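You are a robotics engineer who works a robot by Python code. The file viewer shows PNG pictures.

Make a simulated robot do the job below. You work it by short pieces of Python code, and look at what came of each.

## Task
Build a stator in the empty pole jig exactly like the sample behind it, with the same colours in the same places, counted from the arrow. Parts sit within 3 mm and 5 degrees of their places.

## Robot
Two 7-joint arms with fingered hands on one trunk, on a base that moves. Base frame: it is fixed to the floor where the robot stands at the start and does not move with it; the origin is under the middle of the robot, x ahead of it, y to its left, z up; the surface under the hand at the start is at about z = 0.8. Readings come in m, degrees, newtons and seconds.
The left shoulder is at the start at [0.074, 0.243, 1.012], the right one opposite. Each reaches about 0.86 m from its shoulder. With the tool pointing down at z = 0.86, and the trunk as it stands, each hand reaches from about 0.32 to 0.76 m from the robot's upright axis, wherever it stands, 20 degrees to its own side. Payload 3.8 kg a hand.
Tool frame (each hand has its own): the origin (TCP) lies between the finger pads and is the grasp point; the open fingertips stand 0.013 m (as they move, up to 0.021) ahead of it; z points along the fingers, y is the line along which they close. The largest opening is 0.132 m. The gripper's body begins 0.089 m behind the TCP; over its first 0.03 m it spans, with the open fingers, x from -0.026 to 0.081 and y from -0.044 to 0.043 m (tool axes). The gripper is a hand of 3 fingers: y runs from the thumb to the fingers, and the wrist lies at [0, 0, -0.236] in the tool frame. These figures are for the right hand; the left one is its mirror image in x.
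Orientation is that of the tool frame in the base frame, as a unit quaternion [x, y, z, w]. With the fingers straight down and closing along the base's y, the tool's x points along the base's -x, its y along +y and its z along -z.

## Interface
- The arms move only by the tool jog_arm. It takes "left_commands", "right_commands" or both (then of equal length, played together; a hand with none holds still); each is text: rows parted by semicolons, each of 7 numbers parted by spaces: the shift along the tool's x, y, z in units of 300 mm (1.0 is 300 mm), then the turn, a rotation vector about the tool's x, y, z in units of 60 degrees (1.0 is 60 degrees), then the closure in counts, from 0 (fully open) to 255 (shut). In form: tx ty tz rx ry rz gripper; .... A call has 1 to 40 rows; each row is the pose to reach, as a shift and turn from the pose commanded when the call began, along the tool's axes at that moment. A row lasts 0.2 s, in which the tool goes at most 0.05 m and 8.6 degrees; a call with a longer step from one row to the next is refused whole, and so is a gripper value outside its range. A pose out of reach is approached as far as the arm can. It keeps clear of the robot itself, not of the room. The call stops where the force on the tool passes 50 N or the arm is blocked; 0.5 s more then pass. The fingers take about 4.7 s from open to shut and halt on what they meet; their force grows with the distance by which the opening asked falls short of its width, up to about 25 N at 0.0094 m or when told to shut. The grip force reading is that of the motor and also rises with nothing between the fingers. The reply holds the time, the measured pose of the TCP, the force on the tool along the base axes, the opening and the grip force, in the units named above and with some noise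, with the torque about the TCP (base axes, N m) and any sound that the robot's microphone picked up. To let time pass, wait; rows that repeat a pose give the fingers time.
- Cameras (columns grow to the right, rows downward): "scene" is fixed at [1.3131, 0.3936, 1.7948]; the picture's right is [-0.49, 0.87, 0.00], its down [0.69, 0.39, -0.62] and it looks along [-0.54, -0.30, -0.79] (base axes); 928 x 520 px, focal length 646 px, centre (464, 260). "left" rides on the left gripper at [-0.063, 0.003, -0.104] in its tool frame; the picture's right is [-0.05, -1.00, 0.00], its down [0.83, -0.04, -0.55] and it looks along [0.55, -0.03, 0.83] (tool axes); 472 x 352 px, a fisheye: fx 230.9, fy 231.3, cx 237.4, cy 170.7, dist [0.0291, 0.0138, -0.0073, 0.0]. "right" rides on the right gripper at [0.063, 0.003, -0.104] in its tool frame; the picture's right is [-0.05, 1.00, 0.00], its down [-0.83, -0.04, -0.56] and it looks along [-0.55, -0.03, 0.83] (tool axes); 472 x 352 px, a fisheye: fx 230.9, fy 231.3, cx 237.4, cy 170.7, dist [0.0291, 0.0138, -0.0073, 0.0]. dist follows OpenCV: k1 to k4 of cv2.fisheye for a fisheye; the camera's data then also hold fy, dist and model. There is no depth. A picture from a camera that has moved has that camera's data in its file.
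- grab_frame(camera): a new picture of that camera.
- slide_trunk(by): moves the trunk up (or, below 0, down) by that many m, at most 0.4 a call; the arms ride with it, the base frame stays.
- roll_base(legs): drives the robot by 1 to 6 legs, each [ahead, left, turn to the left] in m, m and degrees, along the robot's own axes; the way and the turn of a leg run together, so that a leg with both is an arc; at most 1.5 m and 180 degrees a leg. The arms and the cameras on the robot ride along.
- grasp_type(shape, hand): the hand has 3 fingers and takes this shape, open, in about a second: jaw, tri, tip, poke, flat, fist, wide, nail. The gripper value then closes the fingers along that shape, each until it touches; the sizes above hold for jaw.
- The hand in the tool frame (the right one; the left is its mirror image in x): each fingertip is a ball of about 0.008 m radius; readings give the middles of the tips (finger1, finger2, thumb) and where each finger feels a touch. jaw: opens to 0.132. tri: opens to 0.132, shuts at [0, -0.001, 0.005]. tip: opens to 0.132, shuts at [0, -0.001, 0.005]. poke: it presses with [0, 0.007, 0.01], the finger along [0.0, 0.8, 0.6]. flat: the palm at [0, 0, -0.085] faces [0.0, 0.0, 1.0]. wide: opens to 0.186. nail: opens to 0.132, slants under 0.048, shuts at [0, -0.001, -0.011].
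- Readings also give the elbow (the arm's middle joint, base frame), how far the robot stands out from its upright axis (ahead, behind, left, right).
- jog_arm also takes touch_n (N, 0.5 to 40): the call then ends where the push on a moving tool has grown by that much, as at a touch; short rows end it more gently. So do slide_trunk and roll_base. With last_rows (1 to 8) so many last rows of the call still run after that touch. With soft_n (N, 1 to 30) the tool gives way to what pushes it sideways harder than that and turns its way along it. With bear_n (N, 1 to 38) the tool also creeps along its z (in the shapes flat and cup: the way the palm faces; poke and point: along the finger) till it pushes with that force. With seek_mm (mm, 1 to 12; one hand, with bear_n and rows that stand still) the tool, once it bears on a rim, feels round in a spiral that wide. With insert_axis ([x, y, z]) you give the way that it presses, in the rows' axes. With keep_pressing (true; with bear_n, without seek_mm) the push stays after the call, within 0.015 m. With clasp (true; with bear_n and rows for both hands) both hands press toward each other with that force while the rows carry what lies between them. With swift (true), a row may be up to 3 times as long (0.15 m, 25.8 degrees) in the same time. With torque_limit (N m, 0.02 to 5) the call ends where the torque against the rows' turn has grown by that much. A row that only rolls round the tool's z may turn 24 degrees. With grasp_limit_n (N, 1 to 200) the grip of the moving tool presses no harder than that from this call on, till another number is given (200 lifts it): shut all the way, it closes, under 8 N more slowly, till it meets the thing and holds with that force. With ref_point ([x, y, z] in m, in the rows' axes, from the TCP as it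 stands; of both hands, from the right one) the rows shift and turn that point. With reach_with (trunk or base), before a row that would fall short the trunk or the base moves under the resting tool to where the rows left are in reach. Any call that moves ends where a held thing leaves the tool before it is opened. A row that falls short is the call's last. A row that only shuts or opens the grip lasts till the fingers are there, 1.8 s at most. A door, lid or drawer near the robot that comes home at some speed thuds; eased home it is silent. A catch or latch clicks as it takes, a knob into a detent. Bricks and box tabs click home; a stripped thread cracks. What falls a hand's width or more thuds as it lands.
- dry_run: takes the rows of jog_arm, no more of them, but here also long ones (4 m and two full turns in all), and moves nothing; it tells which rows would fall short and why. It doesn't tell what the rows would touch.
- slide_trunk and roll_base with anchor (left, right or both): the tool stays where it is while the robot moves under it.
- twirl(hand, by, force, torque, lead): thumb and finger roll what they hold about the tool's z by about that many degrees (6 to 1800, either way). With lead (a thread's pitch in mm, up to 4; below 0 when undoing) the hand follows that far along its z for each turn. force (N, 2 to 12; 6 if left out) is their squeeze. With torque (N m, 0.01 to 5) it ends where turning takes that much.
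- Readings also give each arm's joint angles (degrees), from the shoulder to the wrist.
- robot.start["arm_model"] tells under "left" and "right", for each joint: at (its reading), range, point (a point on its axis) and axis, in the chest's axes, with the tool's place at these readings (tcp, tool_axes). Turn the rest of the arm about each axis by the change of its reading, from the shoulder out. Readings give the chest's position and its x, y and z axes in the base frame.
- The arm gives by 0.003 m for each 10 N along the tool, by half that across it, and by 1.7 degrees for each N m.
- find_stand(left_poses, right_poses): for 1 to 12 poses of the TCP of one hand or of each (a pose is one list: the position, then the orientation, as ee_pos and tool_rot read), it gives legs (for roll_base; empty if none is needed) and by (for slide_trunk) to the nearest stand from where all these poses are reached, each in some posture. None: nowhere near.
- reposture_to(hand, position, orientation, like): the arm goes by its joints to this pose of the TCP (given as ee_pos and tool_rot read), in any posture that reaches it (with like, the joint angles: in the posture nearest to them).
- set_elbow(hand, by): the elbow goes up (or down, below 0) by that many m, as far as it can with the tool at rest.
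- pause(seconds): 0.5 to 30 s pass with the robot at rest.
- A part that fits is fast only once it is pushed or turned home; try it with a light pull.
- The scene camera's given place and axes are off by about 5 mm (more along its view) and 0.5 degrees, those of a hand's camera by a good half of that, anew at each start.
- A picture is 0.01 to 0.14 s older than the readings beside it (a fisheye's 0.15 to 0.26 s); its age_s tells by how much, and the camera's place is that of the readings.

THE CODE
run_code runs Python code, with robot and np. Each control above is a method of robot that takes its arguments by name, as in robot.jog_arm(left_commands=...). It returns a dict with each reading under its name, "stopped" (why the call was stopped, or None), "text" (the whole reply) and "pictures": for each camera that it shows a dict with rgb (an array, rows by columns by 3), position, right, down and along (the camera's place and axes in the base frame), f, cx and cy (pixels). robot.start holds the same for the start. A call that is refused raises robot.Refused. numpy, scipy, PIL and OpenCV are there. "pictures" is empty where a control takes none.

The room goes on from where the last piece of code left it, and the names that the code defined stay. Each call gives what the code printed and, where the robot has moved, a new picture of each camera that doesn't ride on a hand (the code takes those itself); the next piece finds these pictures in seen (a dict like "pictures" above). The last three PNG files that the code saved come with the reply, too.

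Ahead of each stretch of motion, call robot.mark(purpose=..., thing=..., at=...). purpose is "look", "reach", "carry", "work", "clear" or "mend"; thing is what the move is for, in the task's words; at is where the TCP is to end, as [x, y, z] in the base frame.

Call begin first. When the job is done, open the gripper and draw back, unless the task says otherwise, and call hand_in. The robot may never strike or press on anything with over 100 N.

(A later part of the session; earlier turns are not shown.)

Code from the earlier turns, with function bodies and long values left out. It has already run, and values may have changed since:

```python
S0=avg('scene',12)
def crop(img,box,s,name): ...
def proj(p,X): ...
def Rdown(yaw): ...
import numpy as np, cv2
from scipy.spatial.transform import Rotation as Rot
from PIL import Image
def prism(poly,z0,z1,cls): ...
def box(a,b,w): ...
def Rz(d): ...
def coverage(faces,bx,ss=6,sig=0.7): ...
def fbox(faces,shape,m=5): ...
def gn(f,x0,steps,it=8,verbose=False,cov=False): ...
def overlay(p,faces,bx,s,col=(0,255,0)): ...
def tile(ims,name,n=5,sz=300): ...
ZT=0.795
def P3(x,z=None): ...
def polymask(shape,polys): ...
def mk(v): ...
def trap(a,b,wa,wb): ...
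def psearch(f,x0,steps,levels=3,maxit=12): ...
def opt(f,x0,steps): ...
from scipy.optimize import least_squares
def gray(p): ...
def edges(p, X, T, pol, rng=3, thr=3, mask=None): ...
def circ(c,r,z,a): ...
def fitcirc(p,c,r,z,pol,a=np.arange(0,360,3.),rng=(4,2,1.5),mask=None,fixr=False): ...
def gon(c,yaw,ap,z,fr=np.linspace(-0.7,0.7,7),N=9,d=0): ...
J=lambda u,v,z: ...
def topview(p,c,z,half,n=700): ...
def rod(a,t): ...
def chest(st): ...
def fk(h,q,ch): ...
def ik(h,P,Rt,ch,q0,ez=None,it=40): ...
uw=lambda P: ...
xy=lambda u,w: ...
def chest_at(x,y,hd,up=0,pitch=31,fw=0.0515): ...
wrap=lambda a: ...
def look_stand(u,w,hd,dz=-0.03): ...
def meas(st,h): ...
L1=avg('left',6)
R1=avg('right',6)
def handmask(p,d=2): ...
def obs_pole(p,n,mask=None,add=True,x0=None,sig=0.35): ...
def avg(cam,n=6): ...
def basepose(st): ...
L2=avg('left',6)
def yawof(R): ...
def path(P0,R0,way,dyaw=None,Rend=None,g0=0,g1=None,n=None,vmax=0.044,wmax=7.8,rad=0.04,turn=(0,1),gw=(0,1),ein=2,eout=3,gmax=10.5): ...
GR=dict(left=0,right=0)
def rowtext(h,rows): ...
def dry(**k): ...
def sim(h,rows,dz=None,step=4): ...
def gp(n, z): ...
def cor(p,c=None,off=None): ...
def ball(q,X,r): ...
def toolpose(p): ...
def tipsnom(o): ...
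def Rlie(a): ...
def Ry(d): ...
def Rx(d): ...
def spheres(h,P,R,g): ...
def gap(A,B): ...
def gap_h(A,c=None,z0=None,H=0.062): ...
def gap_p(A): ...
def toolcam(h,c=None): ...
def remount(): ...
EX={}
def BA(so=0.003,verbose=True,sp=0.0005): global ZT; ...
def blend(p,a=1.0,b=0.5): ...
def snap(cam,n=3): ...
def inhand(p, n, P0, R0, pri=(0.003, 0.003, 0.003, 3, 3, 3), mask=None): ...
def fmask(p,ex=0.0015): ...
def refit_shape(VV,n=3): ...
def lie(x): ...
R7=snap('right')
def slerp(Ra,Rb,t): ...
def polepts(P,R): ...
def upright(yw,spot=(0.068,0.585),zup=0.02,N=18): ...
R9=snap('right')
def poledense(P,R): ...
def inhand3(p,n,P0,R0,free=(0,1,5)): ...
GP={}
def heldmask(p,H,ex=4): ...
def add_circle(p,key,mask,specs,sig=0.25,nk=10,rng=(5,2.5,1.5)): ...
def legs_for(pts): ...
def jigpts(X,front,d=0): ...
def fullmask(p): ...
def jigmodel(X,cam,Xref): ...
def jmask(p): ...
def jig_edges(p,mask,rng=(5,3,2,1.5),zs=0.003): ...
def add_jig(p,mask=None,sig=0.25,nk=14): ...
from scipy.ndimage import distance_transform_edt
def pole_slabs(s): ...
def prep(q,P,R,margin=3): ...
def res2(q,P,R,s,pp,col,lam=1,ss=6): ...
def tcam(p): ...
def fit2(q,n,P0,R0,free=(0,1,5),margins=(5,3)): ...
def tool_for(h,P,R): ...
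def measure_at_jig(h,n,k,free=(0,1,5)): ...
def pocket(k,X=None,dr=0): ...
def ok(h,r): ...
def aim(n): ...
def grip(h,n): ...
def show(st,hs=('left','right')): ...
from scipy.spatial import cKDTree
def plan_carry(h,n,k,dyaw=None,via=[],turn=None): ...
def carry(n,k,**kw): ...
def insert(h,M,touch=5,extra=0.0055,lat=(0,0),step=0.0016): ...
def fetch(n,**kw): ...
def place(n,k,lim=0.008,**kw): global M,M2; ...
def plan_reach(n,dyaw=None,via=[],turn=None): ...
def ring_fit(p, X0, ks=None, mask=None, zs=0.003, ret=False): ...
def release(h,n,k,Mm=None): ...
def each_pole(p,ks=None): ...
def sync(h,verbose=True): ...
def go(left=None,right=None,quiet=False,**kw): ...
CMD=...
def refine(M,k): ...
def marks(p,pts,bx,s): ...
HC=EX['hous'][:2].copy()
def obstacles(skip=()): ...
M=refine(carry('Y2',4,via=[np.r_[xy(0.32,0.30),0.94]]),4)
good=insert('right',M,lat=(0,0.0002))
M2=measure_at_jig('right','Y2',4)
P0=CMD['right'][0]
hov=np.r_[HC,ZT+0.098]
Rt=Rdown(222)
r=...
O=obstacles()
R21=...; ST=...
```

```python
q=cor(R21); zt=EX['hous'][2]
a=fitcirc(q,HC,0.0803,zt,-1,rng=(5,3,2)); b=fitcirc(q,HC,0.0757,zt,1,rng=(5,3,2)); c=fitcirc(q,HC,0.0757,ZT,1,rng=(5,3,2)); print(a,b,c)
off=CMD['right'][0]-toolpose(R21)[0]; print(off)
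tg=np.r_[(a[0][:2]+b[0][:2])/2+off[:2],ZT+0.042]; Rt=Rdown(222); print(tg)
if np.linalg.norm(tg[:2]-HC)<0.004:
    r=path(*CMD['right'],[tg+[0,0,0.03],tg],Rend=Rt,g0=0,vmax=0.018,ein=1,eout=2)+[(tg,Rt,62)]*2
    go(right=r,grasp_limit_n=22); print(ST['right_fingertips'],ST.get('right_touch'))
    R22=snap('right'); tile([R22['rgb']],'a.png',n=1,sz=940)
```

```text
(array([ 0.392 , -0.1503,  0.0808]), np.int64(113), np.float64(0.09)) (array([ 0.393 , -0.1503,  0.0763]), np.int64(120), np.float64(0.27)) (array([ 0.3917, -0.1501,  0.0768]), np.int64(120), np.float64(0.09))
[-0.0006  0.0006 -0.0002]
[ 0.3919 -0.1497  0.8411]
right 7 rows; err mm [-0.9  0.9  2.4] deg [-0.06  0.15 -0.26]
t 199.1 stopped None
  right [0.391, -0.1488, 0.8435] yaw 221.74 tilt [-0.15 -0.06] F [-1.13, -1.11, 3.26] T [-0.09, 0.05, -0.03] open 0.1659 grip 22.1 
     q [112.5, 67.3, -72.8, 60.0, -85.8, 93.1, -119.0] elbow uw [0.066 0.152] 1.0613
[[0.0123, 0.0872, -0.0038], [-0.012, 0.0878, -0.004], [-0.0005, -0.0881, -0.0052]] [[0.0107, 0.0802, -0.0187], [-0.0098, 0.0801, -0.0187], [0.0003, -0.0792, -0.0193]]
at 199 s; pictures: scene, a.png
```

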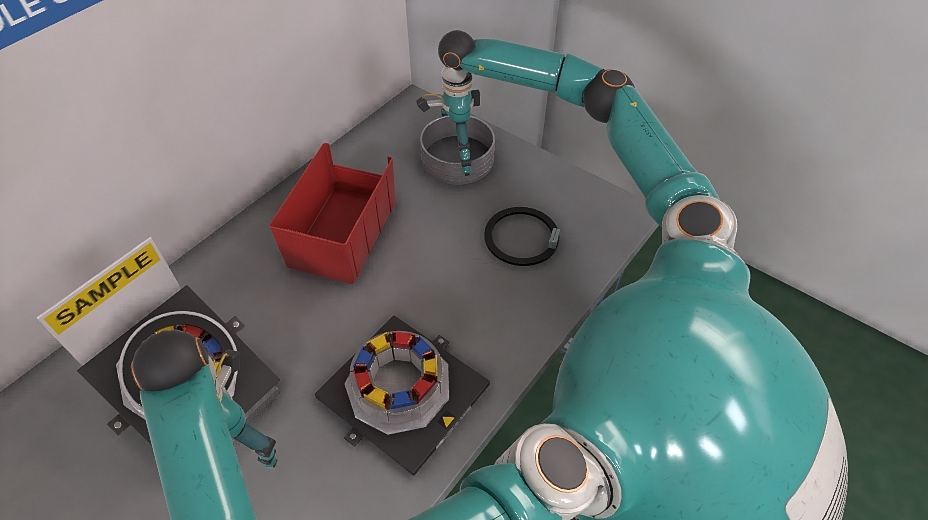

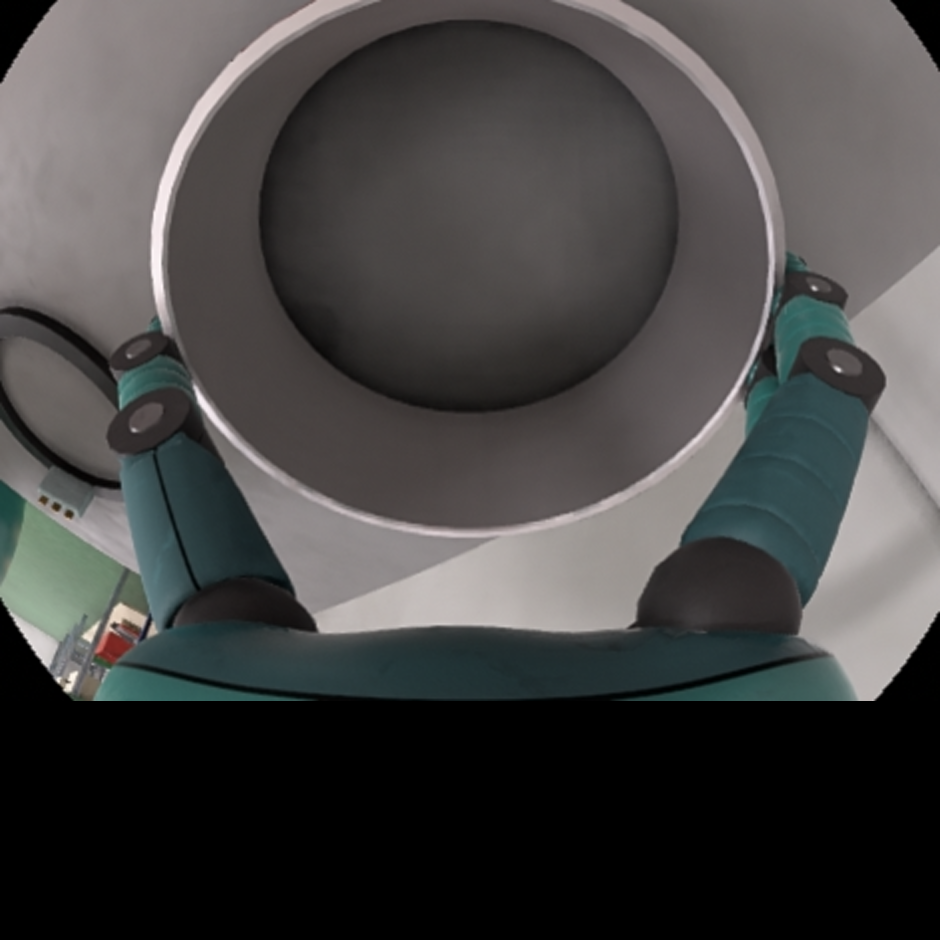

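```python
HH=0.062
def hcirc(x,r,z,a):
    # x: bottom centre in the tool frame and tilts; z measured upward from the bottom
    R=cv2.Rodrigues(np.radians([x[3],x[4],0.]))[0]; return circ([0,0],r,-z,-a)@R.T+x[:3]
def hous_fit(p,x0,polb=1,rb=0.0768,rt=0.0803,free_r=False,rng=(8,4,2,1.5)):
    q=tcam(p); x=np.array(x0,float); a=np.arange(0,360,3.); m=handmask(p,6); rr_=np.array([rt,rb])
    for g in rng:
        E=[edges(q,hcirc(x,r,z,a),hcirc(x,r,z,a+0.5),pol,g,mask=m) for r,z,pol in ((rr_[0],HH,-1),(rr_[1],0,polb))]
        f=lambda y:np.concatenate([((proj(q,hcirc(y,r,z,a))-e)*n).sum(1)[k] for (e,n,k),r,z in zip(E,y[5:],(HH,0))]+[(y[5:]-[rt,rb])*[1e5,1 if free_r else 1e5]])
        o=least_squares(f,np.r_[x,rr_],loss='cauchy',f_scale=0.25*g,x_scale=[1e-3]*3+[0.5]*2+[1e-3]*2); x=o.x[:5]; rr_=o.x[5:]
    print('housing in hand',(x[:3]*1000).round(2),x[3:].round(2),rr_*1000,[int(e[2].sum()) for e in E],round(np.median(np.abs(o.fun)),2)); return x
HX0=hous_fit(R22,[0,0,0.044,0,0],free_r=True)
P0,R0_=CMD['right']
robot.mark(purpose='carry',thing='housing ring',at=(EX['jig'][:3]+[0,0,0.046]).tolist())
go(right=path(P0,R0_,[P0+[0.002,0.004,0.022]],g0=62,vmax=0.008,ein=1,eout=1)); print(ST['right_fingertips'],ST.get('right_touch'))
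R23=snap('right'); HX=hous_fit(R23,HX0,polb=0,free_r=True); tile([R23['rgb']],'a.png',n=1,sz=940)
```

```text
housing in hand [-0.13 -0.08 43.71] [ 0.18 -0.46] [80.3003 76.7773] [86, 120] 0.21
right 4 rows; err mm [-0.5  0.7 -0.8] deg [ 0.1  -0.05 -0.15]
t 200.2 stopped None
  right [0.3932, -0.1451, 0.8622] yaw 221.84 tilt [0.05 0.1 ] F [0.9, 0.0, -3.4] T [0.02, -0.02, -0.02] open 0.1653 grip 21.8 
     q [114.2, 68.1, -72.3, 60.6, -85.4, 95.4, -118.6] elbow uw [0.064 0.149] 1.0674
[[0.0123, 0.0872, -0.0038], [-0.012, 0.0878, -0.004], [-0.0005, -0.0881, -0.0052]] [[0.0102, 0.0792, -0.0177], [-0.0101, 0.0794, -0.0188], [0.0001, -0.0809, -0.0192]]
housing in hand [-0.64 -0.36 44.28] [ 0.43 -1.04] [80.3002 76.9087] [87, 105] 0.21
at 200 s; pictures: scene, a.png
```

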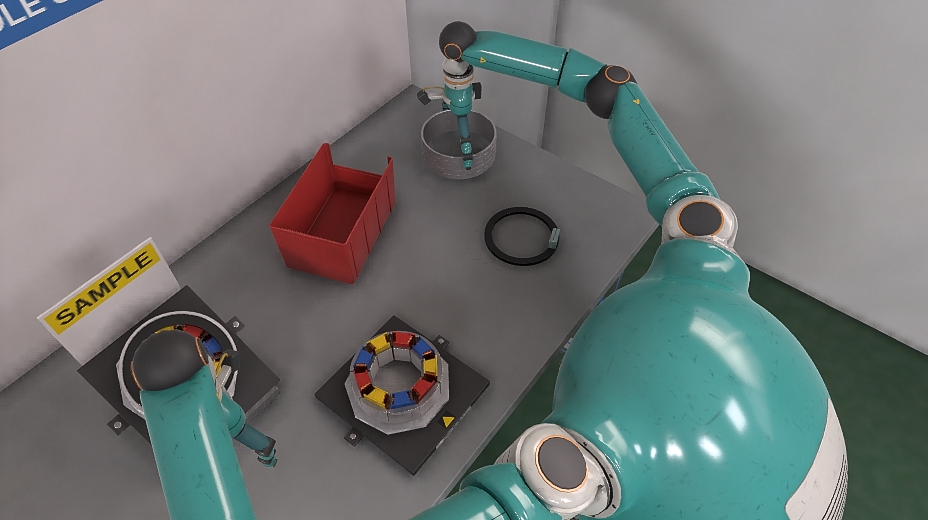

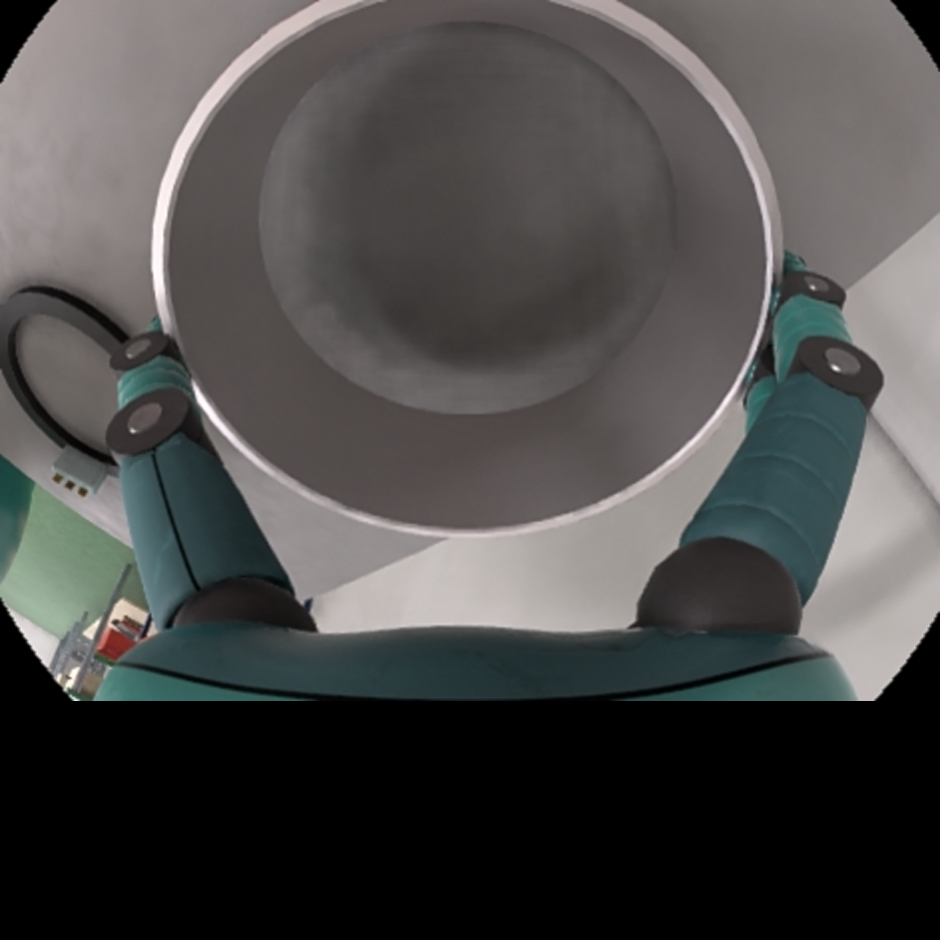

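```python
P0,R0_=CMD['right']; Rt=Rdown(222); tg=np.r_[EX['jig'][:2]+[0.0004,-0.0002],0.873]-Rt@HX[:3]
r=path(P0,R0_,[np.r_[xy(0.25,0.25),0.925],tg+[0,0,0.022],tg],Rend=Rt,g0=62,vmax=0.036,rad=[0.1,0.015],ein=3,eout=7)+[(tg,Rt,62)]*2
O=obstacles(skip=('hous',)); T=cKDTree(O[0]); hp=np.vstack([hcirc(HX,rr_,z,np.arange(0,360,4.)) for rr_ in (0.0765,0.0803) for z in (0,0.03,0.062)])
print([round(T.query(hp@a[1].T+a[0])[0].min()*1000) for a in r])
def hous_measure():
    global HX
    p=snap('right'); HX=hous_fit(p,HX,polb=0,rng=(3,2,1.5)); q=tcam(p); m=np.zeros((352,472),np.uint8)
    cv2.fillPoly(m,[np.round(proj(q,hcirc(HX,0.0745,0,np.arange(0,360,5.)))).astype(np.int32)],1)
    Y,nn,res,e=ring_fit(p,EX['jig'],mask=m,ret=True); Pt,Rt=toolpose(p); B=Pt+Rt@HX[:3]
    ax=Rt@cv2.Rodrigues(np.radians([HX[3],HX[4],0.]))[0]@[0,0,-1]
    print('ring shift',((Y-EX['jig'])[:3]*1000).round(2),nn,res,'housing bottom - ring mm',((B-Y[:3])*1000).round(2),'axis tilt',np.degrees(ax[:2]).round(2))
    im=overlay(q,[(proj(q,hcirc(HX,0.0768,0,np.arange(0,360,5.))),''),(proj(q,hcirc(HX,0.0803,HH,np.arange(0,360,5.))),'')][1:],(60,0,410,280),4)
    for u in e: cv2.circle(im,tuple(np.round((u-[60,0])*4-0.5).astype(int).tolist()),2,(255,0,255),-1)
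    for u in proj(q,hcirc(HX,0.0768,0,np.arange(0,360,10.))): cv2.circle(im,tuple(np.round((u-[60,0])*4-0.5).astype(int).tolist()),2,(0,255,0),-1)
    Image.fromarray(im).save('a.png'); return dict(p=p,d=B-Y[:3],ax=ax,Y=Y,m=m)
if ok('right',r):
    go(right=r); HM=hous_measure()
```

```text
[94, 88, 83, 83, 89, 98, 109, 118, 121, 119, 113, 94, 61, 31, 17, 18, 19, 19, 20, 21, 15, 9, 8, 8, 8]
right 25 rows; err mm [-0.1 -1.1 -1. ] deg [ 0.15  0.06 -0.16]
t 205.6 stopped None
  right [0.9285, 0.0447, 0.9163] yaw 221.84 tilt [-0.06  0.15] F [-0.1, 0.14, -3.95] T [0.02, 0.01, -0.01] open 0.1643 grip 21.5 
     q [138.0, 18.8, -74.0, 81.9, -74.3, 93.4, -43.5] elbow uw [0.352 0.173] 1.1272
housing in hand [-1.15 -0.63 44.28] [ 0.32 -1.43] [80.3    76.8002] [72, 114] 0.19
ring shift [-0.03  0.06  1.51] 150 0.47 housing bottom - ring mm [ 0.5   0.09 49.21] axis tilt [ 0.78 -1.4 ]
at 206 s; pictures: scene, a.png
```

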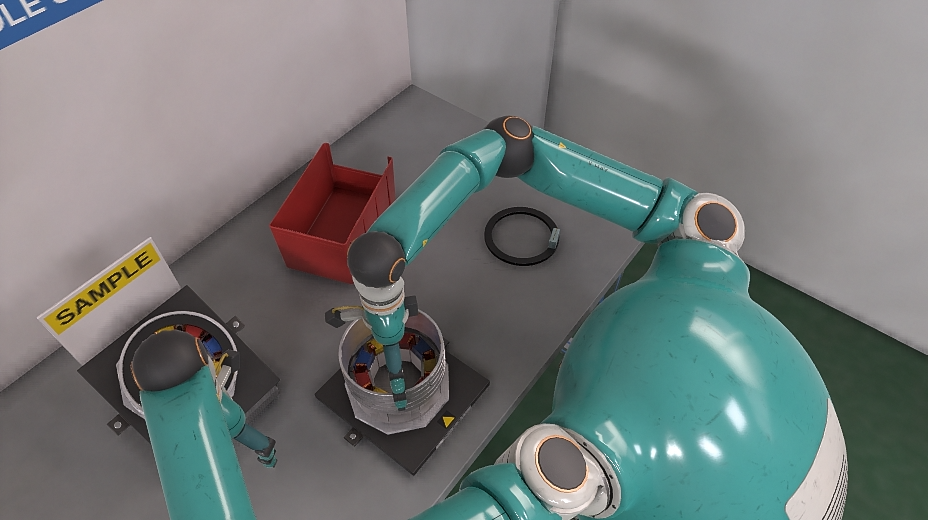

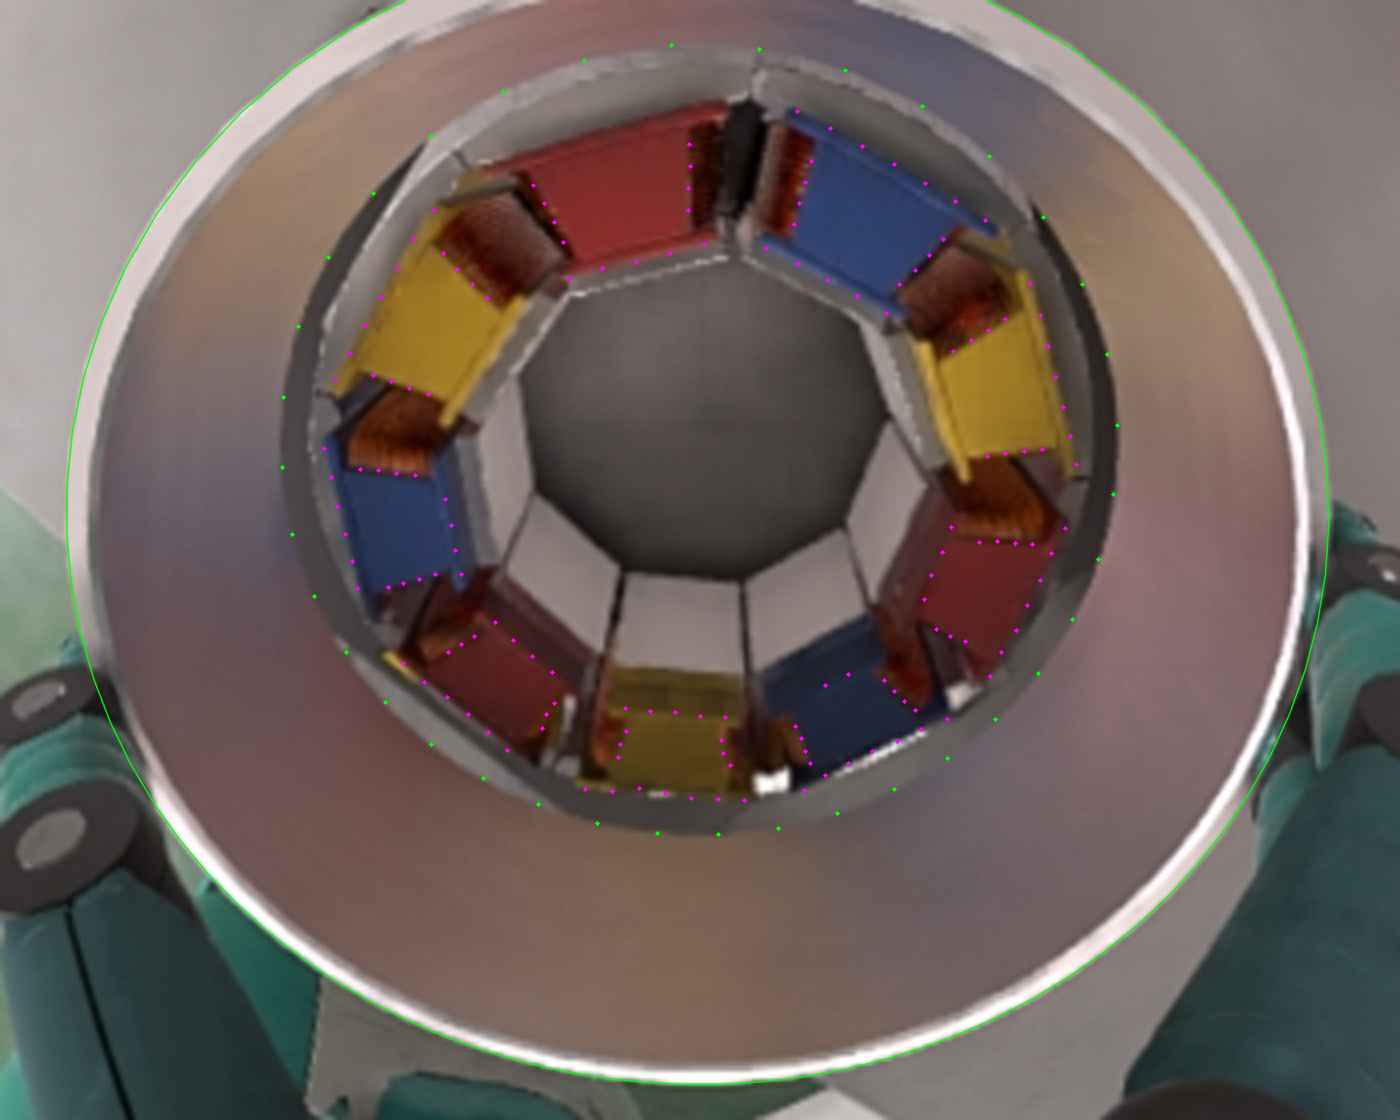

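```python
P0,R0_=CMD['right']; dR=Rot.from_rotvec(0.72*np.cross(HM['ax'],[0,0,1])).as_matrix(); R1_=dR@R0_
P1=P0+R0_@HX[:3]-R1_@HX[:3]-np.r_[HM['d'][:2],0]; D=HM['d'][2]+0.0011
zs=[0.002,0.004,0.006,0.008,0.010,0.012,0.015]+list(np.arange(0.019,0.0431,0.004))+list(np.arange(0.0455,D+0.006,0.0016))
r=[(P1-[0,0,z],R1_,62) for z in zs]
z0=ST['right_ee_pos'][2]; go(right=r,touch_n=7); print('down',z0-ST['right_ee_pos'][2],D)
R25=snap('right'); S25=snap('scene'); tile([R25['rgb'],S25['rgb'][300:450,325:475]],'a.png',n=2,sz=900)
```

```text
right 21 rows; err mm [0.1 0.6 2. ] deg [ 0.2   0.19 -0.16]
t 210.7 stopped stopped in row 21 (right hand): the force on the tool changed by as much as was asked; the commanded pose now lies on the row's line, as far along as the tool got
  right [0.9279, 0.0471, 0.8645] yaw 221.84 tilt [ 0.39 -0.8 ] F [0.1, 1.0, -1.1] T [-0.07, 0.06, -0.04] open 0.1643 grip 22.2 
     q [133.6, 18.7, -77.2, 86.4, -79.2, 88.5, -40.9] elbow uw [0.348 0.182] 1.1041
down 0.05179999999999996 0.05031288513184063
at 211 s; pictures: scene, a.png
```

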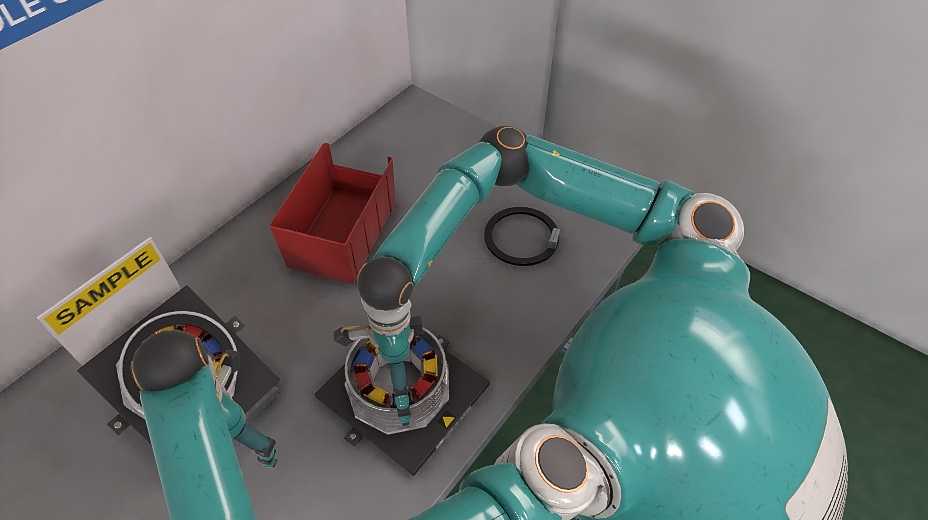

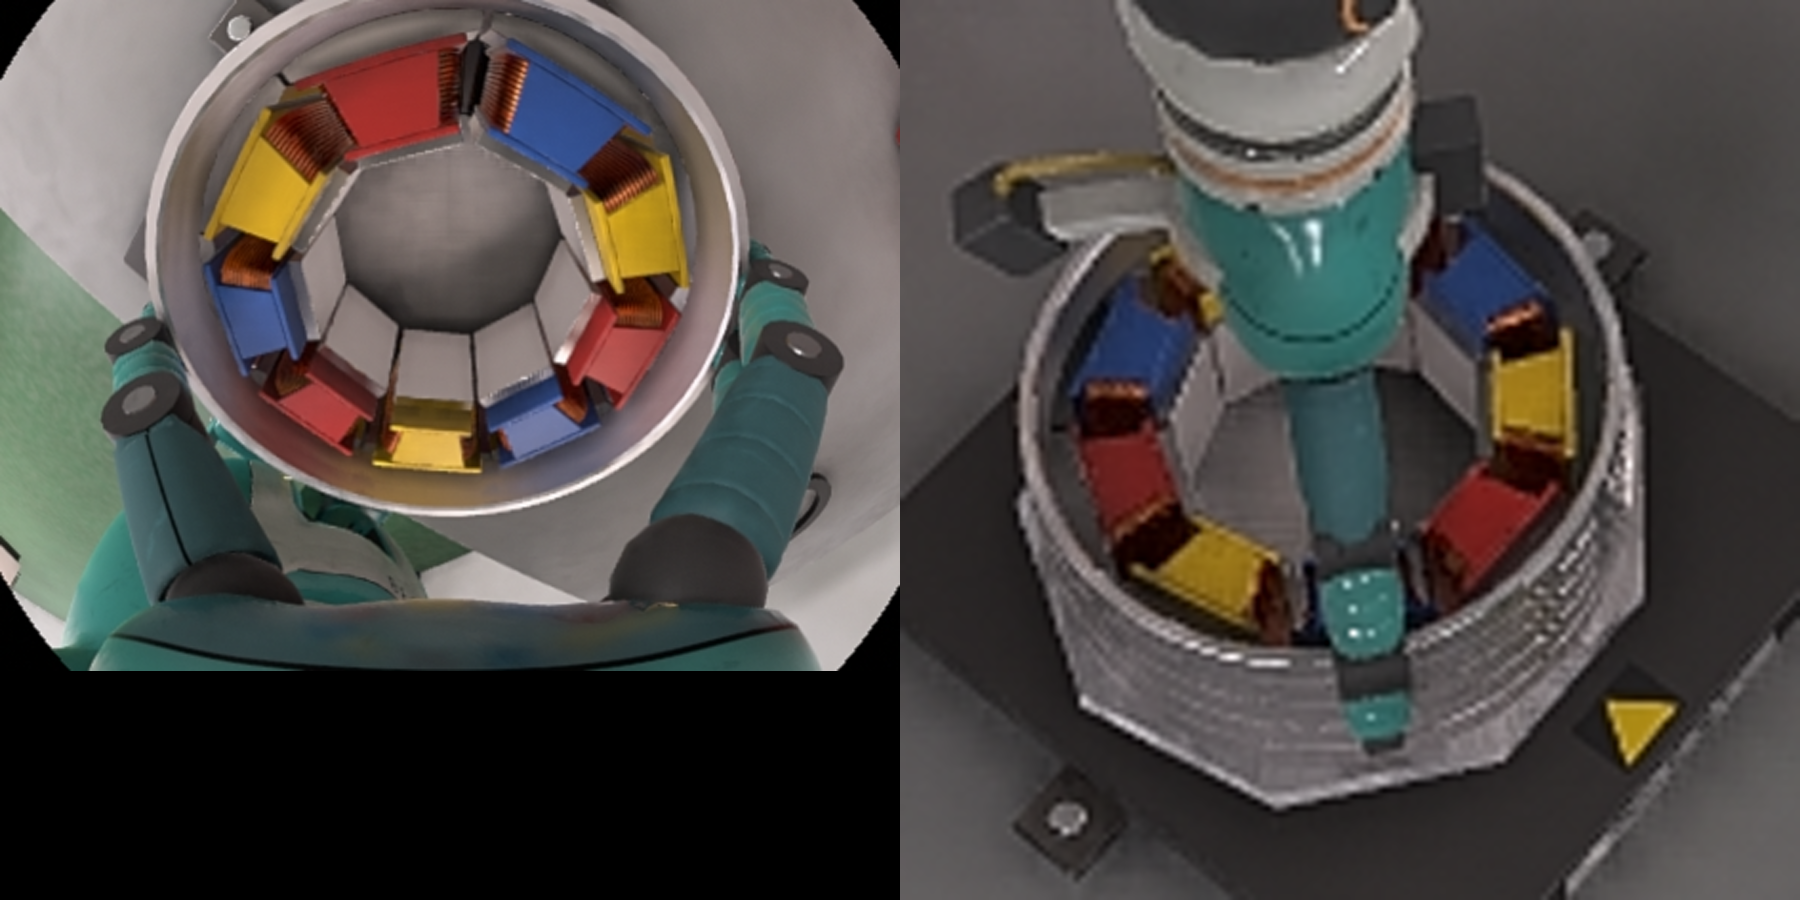

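```python
def boxfaces(q,P,R,a,b,w,z0,z1,cls):
    c=R.T@(q['position']-P); return [(proj(q,Vv@R.T+P),l) for Vv,n,l in prism(box(a,b,w),z0,z1,cls) if (c-Vv[0])@n>0]
def bus_faces(q,P,R,s):
    ro,ri,th,ca,cb,cw,chh=s; a=np.arange(0,360,5.); C=lambda r,z:proj(q,circ([0,0],r,z,a)@R.T+P)
    return [([C(ro,0),C(ri,0)],'Ks'),([C(ro,th/2),C(ri,th/2)],'Ks'),([C(ro,th),C(ri,th)],'Kt')]+boxfaces(q,P,R,ca,cb,cw,th,chh,'Nc')
BS=np.array([0.075,0.060,0.007,0.060,0.073,0.018,0.028])
def bus_prep(q,P,R,s,m,margin=3):
    faces=bus_faces(q,P,R,s); bx=fbox(faces,q['rgb'].shape,margin+4); C,_=coverage(faces,bx,2,0.3); x0,y0,x1,y1=bx
    I=q['rgb'][y0:y1,x0:x1].astype(float); ins=distance_transform_edt(C[...,0]>0.5)<=margin
    ii=distance_transform_edt(ins,return_indices=True)[1]; use=ins&(m[y0:y1,x0:x1]>0); return bx,I[use],I[ii[0],ii[1]][use],use
def bus_res(q,P,R,s,pp,lam=2):
    bx,y,B,ins=pp; C,names=coverage(bus_faces(q,P,R,s),bx,4,q['sig']); C=C[ins]; y=y-C[:,:1]*B; A=C[:,1:]
    pr=np.array([(35,33,33) if n[0]=='K' else (140,160,165) for n in names[1:]],float)
    c=np.linalg.solve(A.T@A+lam*np.eye(A.shape[1]),A.T@y+lam*pr); r=(A@c-y).ravel(); return r/np.sqrt(1+np.abs(r)/15)
BV=[[cor(p),np.array([0.523,0.078,100.]),np.ones(p['rgb'].shape[:2])] for p in (S0,R1,L1,L2,GP['Y1'],R23)]
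BP=lambda x:(np.r_[x[:2],ZT],Rz(x[2]))
for rnd in range(4):
    for w in BV:
        for mg in ((7,4) if rnd==0 else (3,)):
            pp=bus_prep(w[0],*BP(w[1]),BS,w[2],mg); w[1],_=gn(lambda x:bus_res(w[0],*BP(x),BS,pp),w[1],[5e-4,5e-4,0.7],it=12)
    pps=[bus_prep(w[0],*BP(w[1]),BS,w[2],4) for w in BV]
    BS,e=gn(lambda s:np.concatenate([bus_res(w[0],*BP(w[1]),s,pp) for w,pp in zip(BV,pps)]),BS,[4e-4]*7,it=5); print(BS*1000,e)
print([w[1] for w in BV])
tile([overlay(w[0],bus_faces(w[0],*BP(w[1]),BS)[2:],pp[0],8) for w,pp in zip(BV,pps)],'a.png',n=3,sz=600)
crop(GP['Y1']['rgb'],(80,25,170,125),9,'b.png')
```

```text
[75.0562 60.5449  7.0071 58.9028 72.2949 17.7588 26.9971] 62.278312882567974
[75.0562 60.5449  7.0071 58.9028 72.2949 17.7588 26.9971] 59.94684654704892
[75.0562 60.5449  7.0071 58.9028 72.2949 17.7588 26.9971] 59.94684654704892
[75.0562 60.5449  7.0071 58.9028 72.2949 17.7588 26.9971] 59.94684654704892
[array([  0.5232,   0.0757, 102.1496]), array([ 0.5255,  0.0763, 99.8792]), array([  0.5242,   0.0758, 100.8204]), array([  0.5244,   0.0782, 101.5824]), array([  0.526 ,   0.0751, 101.3193]), array([  0.5281,   0.0814, 103.4592])]
at 211 s; pictures: a.png, b.png
```

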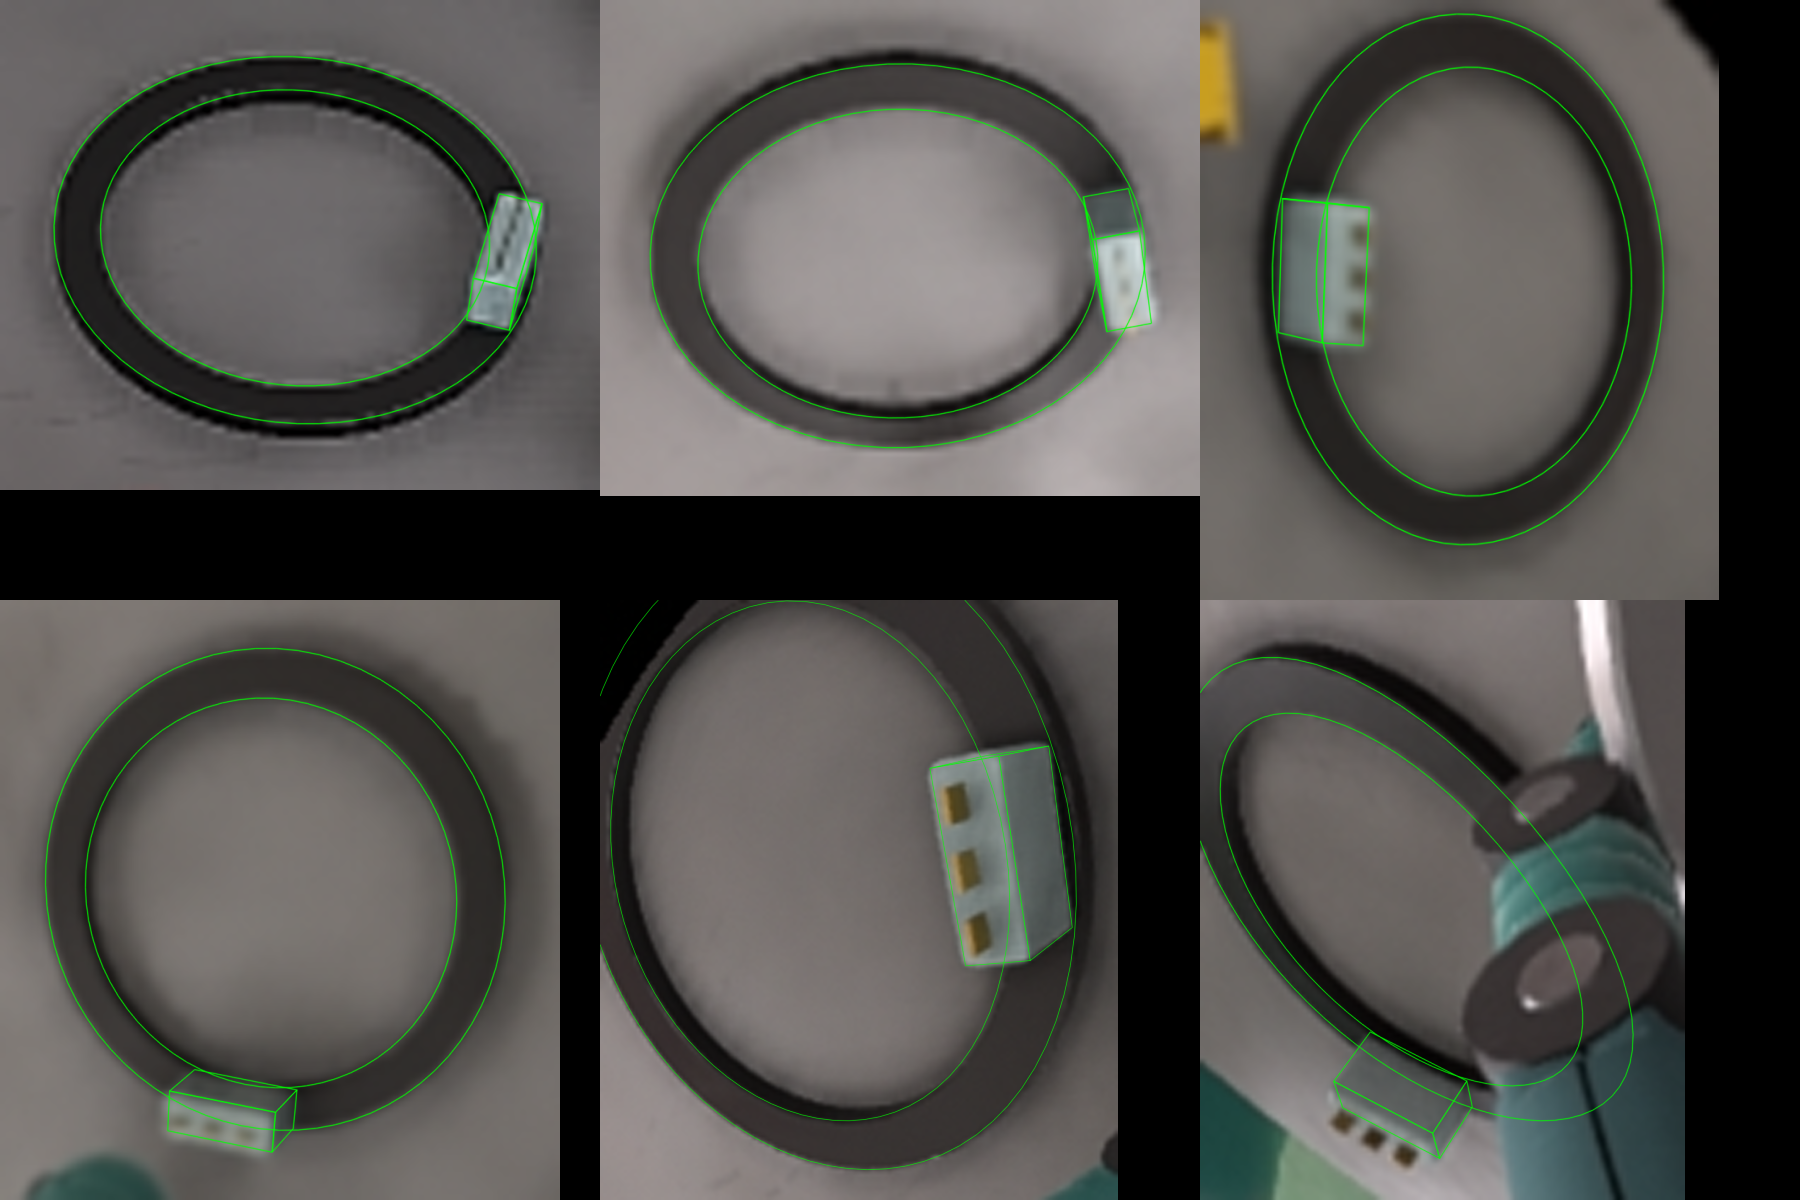

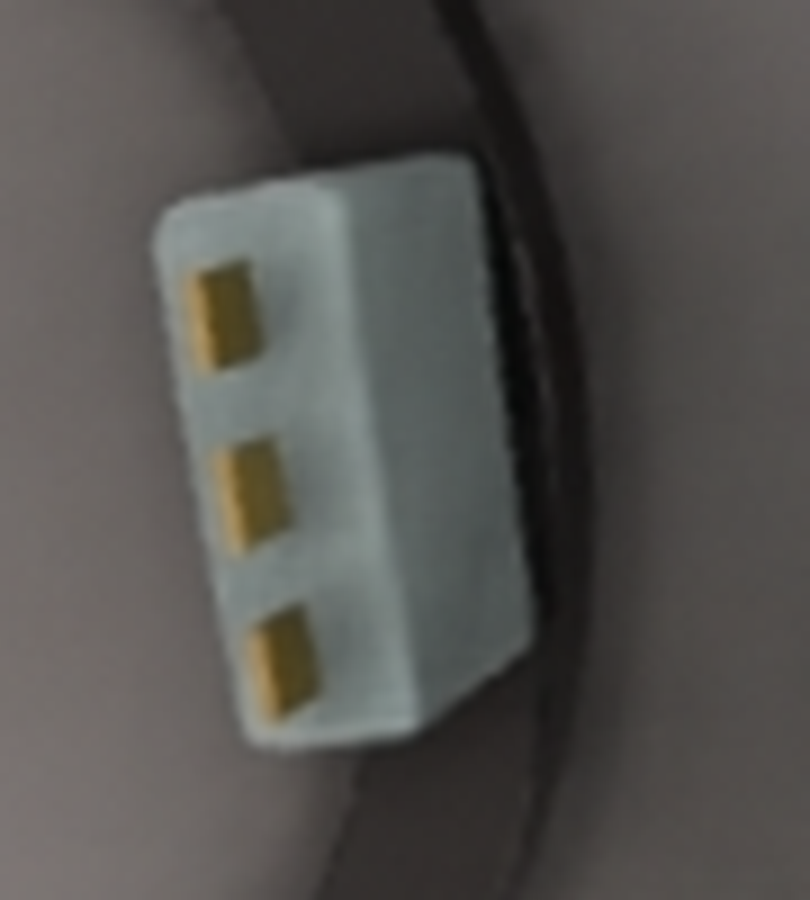

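```python
print(ST['text'][:2500])
ps=snap('scene'); pr=snap('right'); pl=snap('left')
Image.fromarray(ps['rgb']).resize((1856,1040),Image.LANCZOS).save('s.png')
Image.fromarray(pr['rgb']).resize((944,704),Image.LANCZOS).save('r.png')
Image.fromarray(pl['rgb']).resize((944,704),Image.LANCZOS).save('l.png')
```

```text
clock: 210.7
left_ee_pos: [1.175, -0.0442, 0.9531]
left_tool_rot: [0.992, 0.129, 0.0, -0.001]
left_contact_force: [0.2, -0.6, 0.0]
left_torque: [-0.03, 0.03, -0.01]
left_opening: 0.0831
left_gripper_force: 0.0
left_shape: jaw
left_fingertips: [[-0.0117, 0.0505, 0.0047], [0.0118, 0.0508, 0.0047], [-0.0006, -0.0513, 0.0057]]
left_joint angles: [134.9, 102.7, -88.3, 101.7, -71.6, 99.6, -130.8]
left_elbow: [1.3162, 0.2145, 1.1315]
right_ee_pos: [0.9279, 0.0471, 0.8645]
right_tool_rot: [0.913, -0.408, 0.006, 0.005]
right_contact_force: [0.1, 1.0, -1.1]
right_torque: [-0.07, 0.06, -0.04]
right_opening: 0.1643
right_gripper_force: 22.2
right_shape: wide
right_fingertips: [[0.0123, 0.0872, -0.0038], [-0.0127, 0.0869, -0.0037], [-0.0005, -0.0881, -0.0052]]
right_touch: [[0.0114, 0.0791, -0.0178], [-0.0102, 0.0791, -0.018], [0.0, -0.0793, -0.0192]]
right_joint angles: [133.6, 18.7, -77.2, 86.4, -79.2, 88.5, -40.9]
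right_elbow: [0.6282, 0.0741, 1.1041]
right joints allow a turn about the tool's z of: [240.0, -130.0]
trunk travel left (down, up): [-0.327, 0.154]
robot x, y, heading: [0.8108, 0.4611, -95.3]
stands out: [0.543, 0.283, 0.598, 0.306]
chest position: [0.8086, 0.4107, 1.0272]
chest axes: [[-0.0844, -0.8548, -0.512], [0.9952, -0.0983, 0.0], [-0.0503, -0.5096, 0.859]]
stops so far: 1
stopped in row 21 (right hand): the force on the tool changed by as much as was asked; the commanded pose now lies on the row's line, as far along as the tool got
at 211 s; pictures: s.png, r.png, l.png
```

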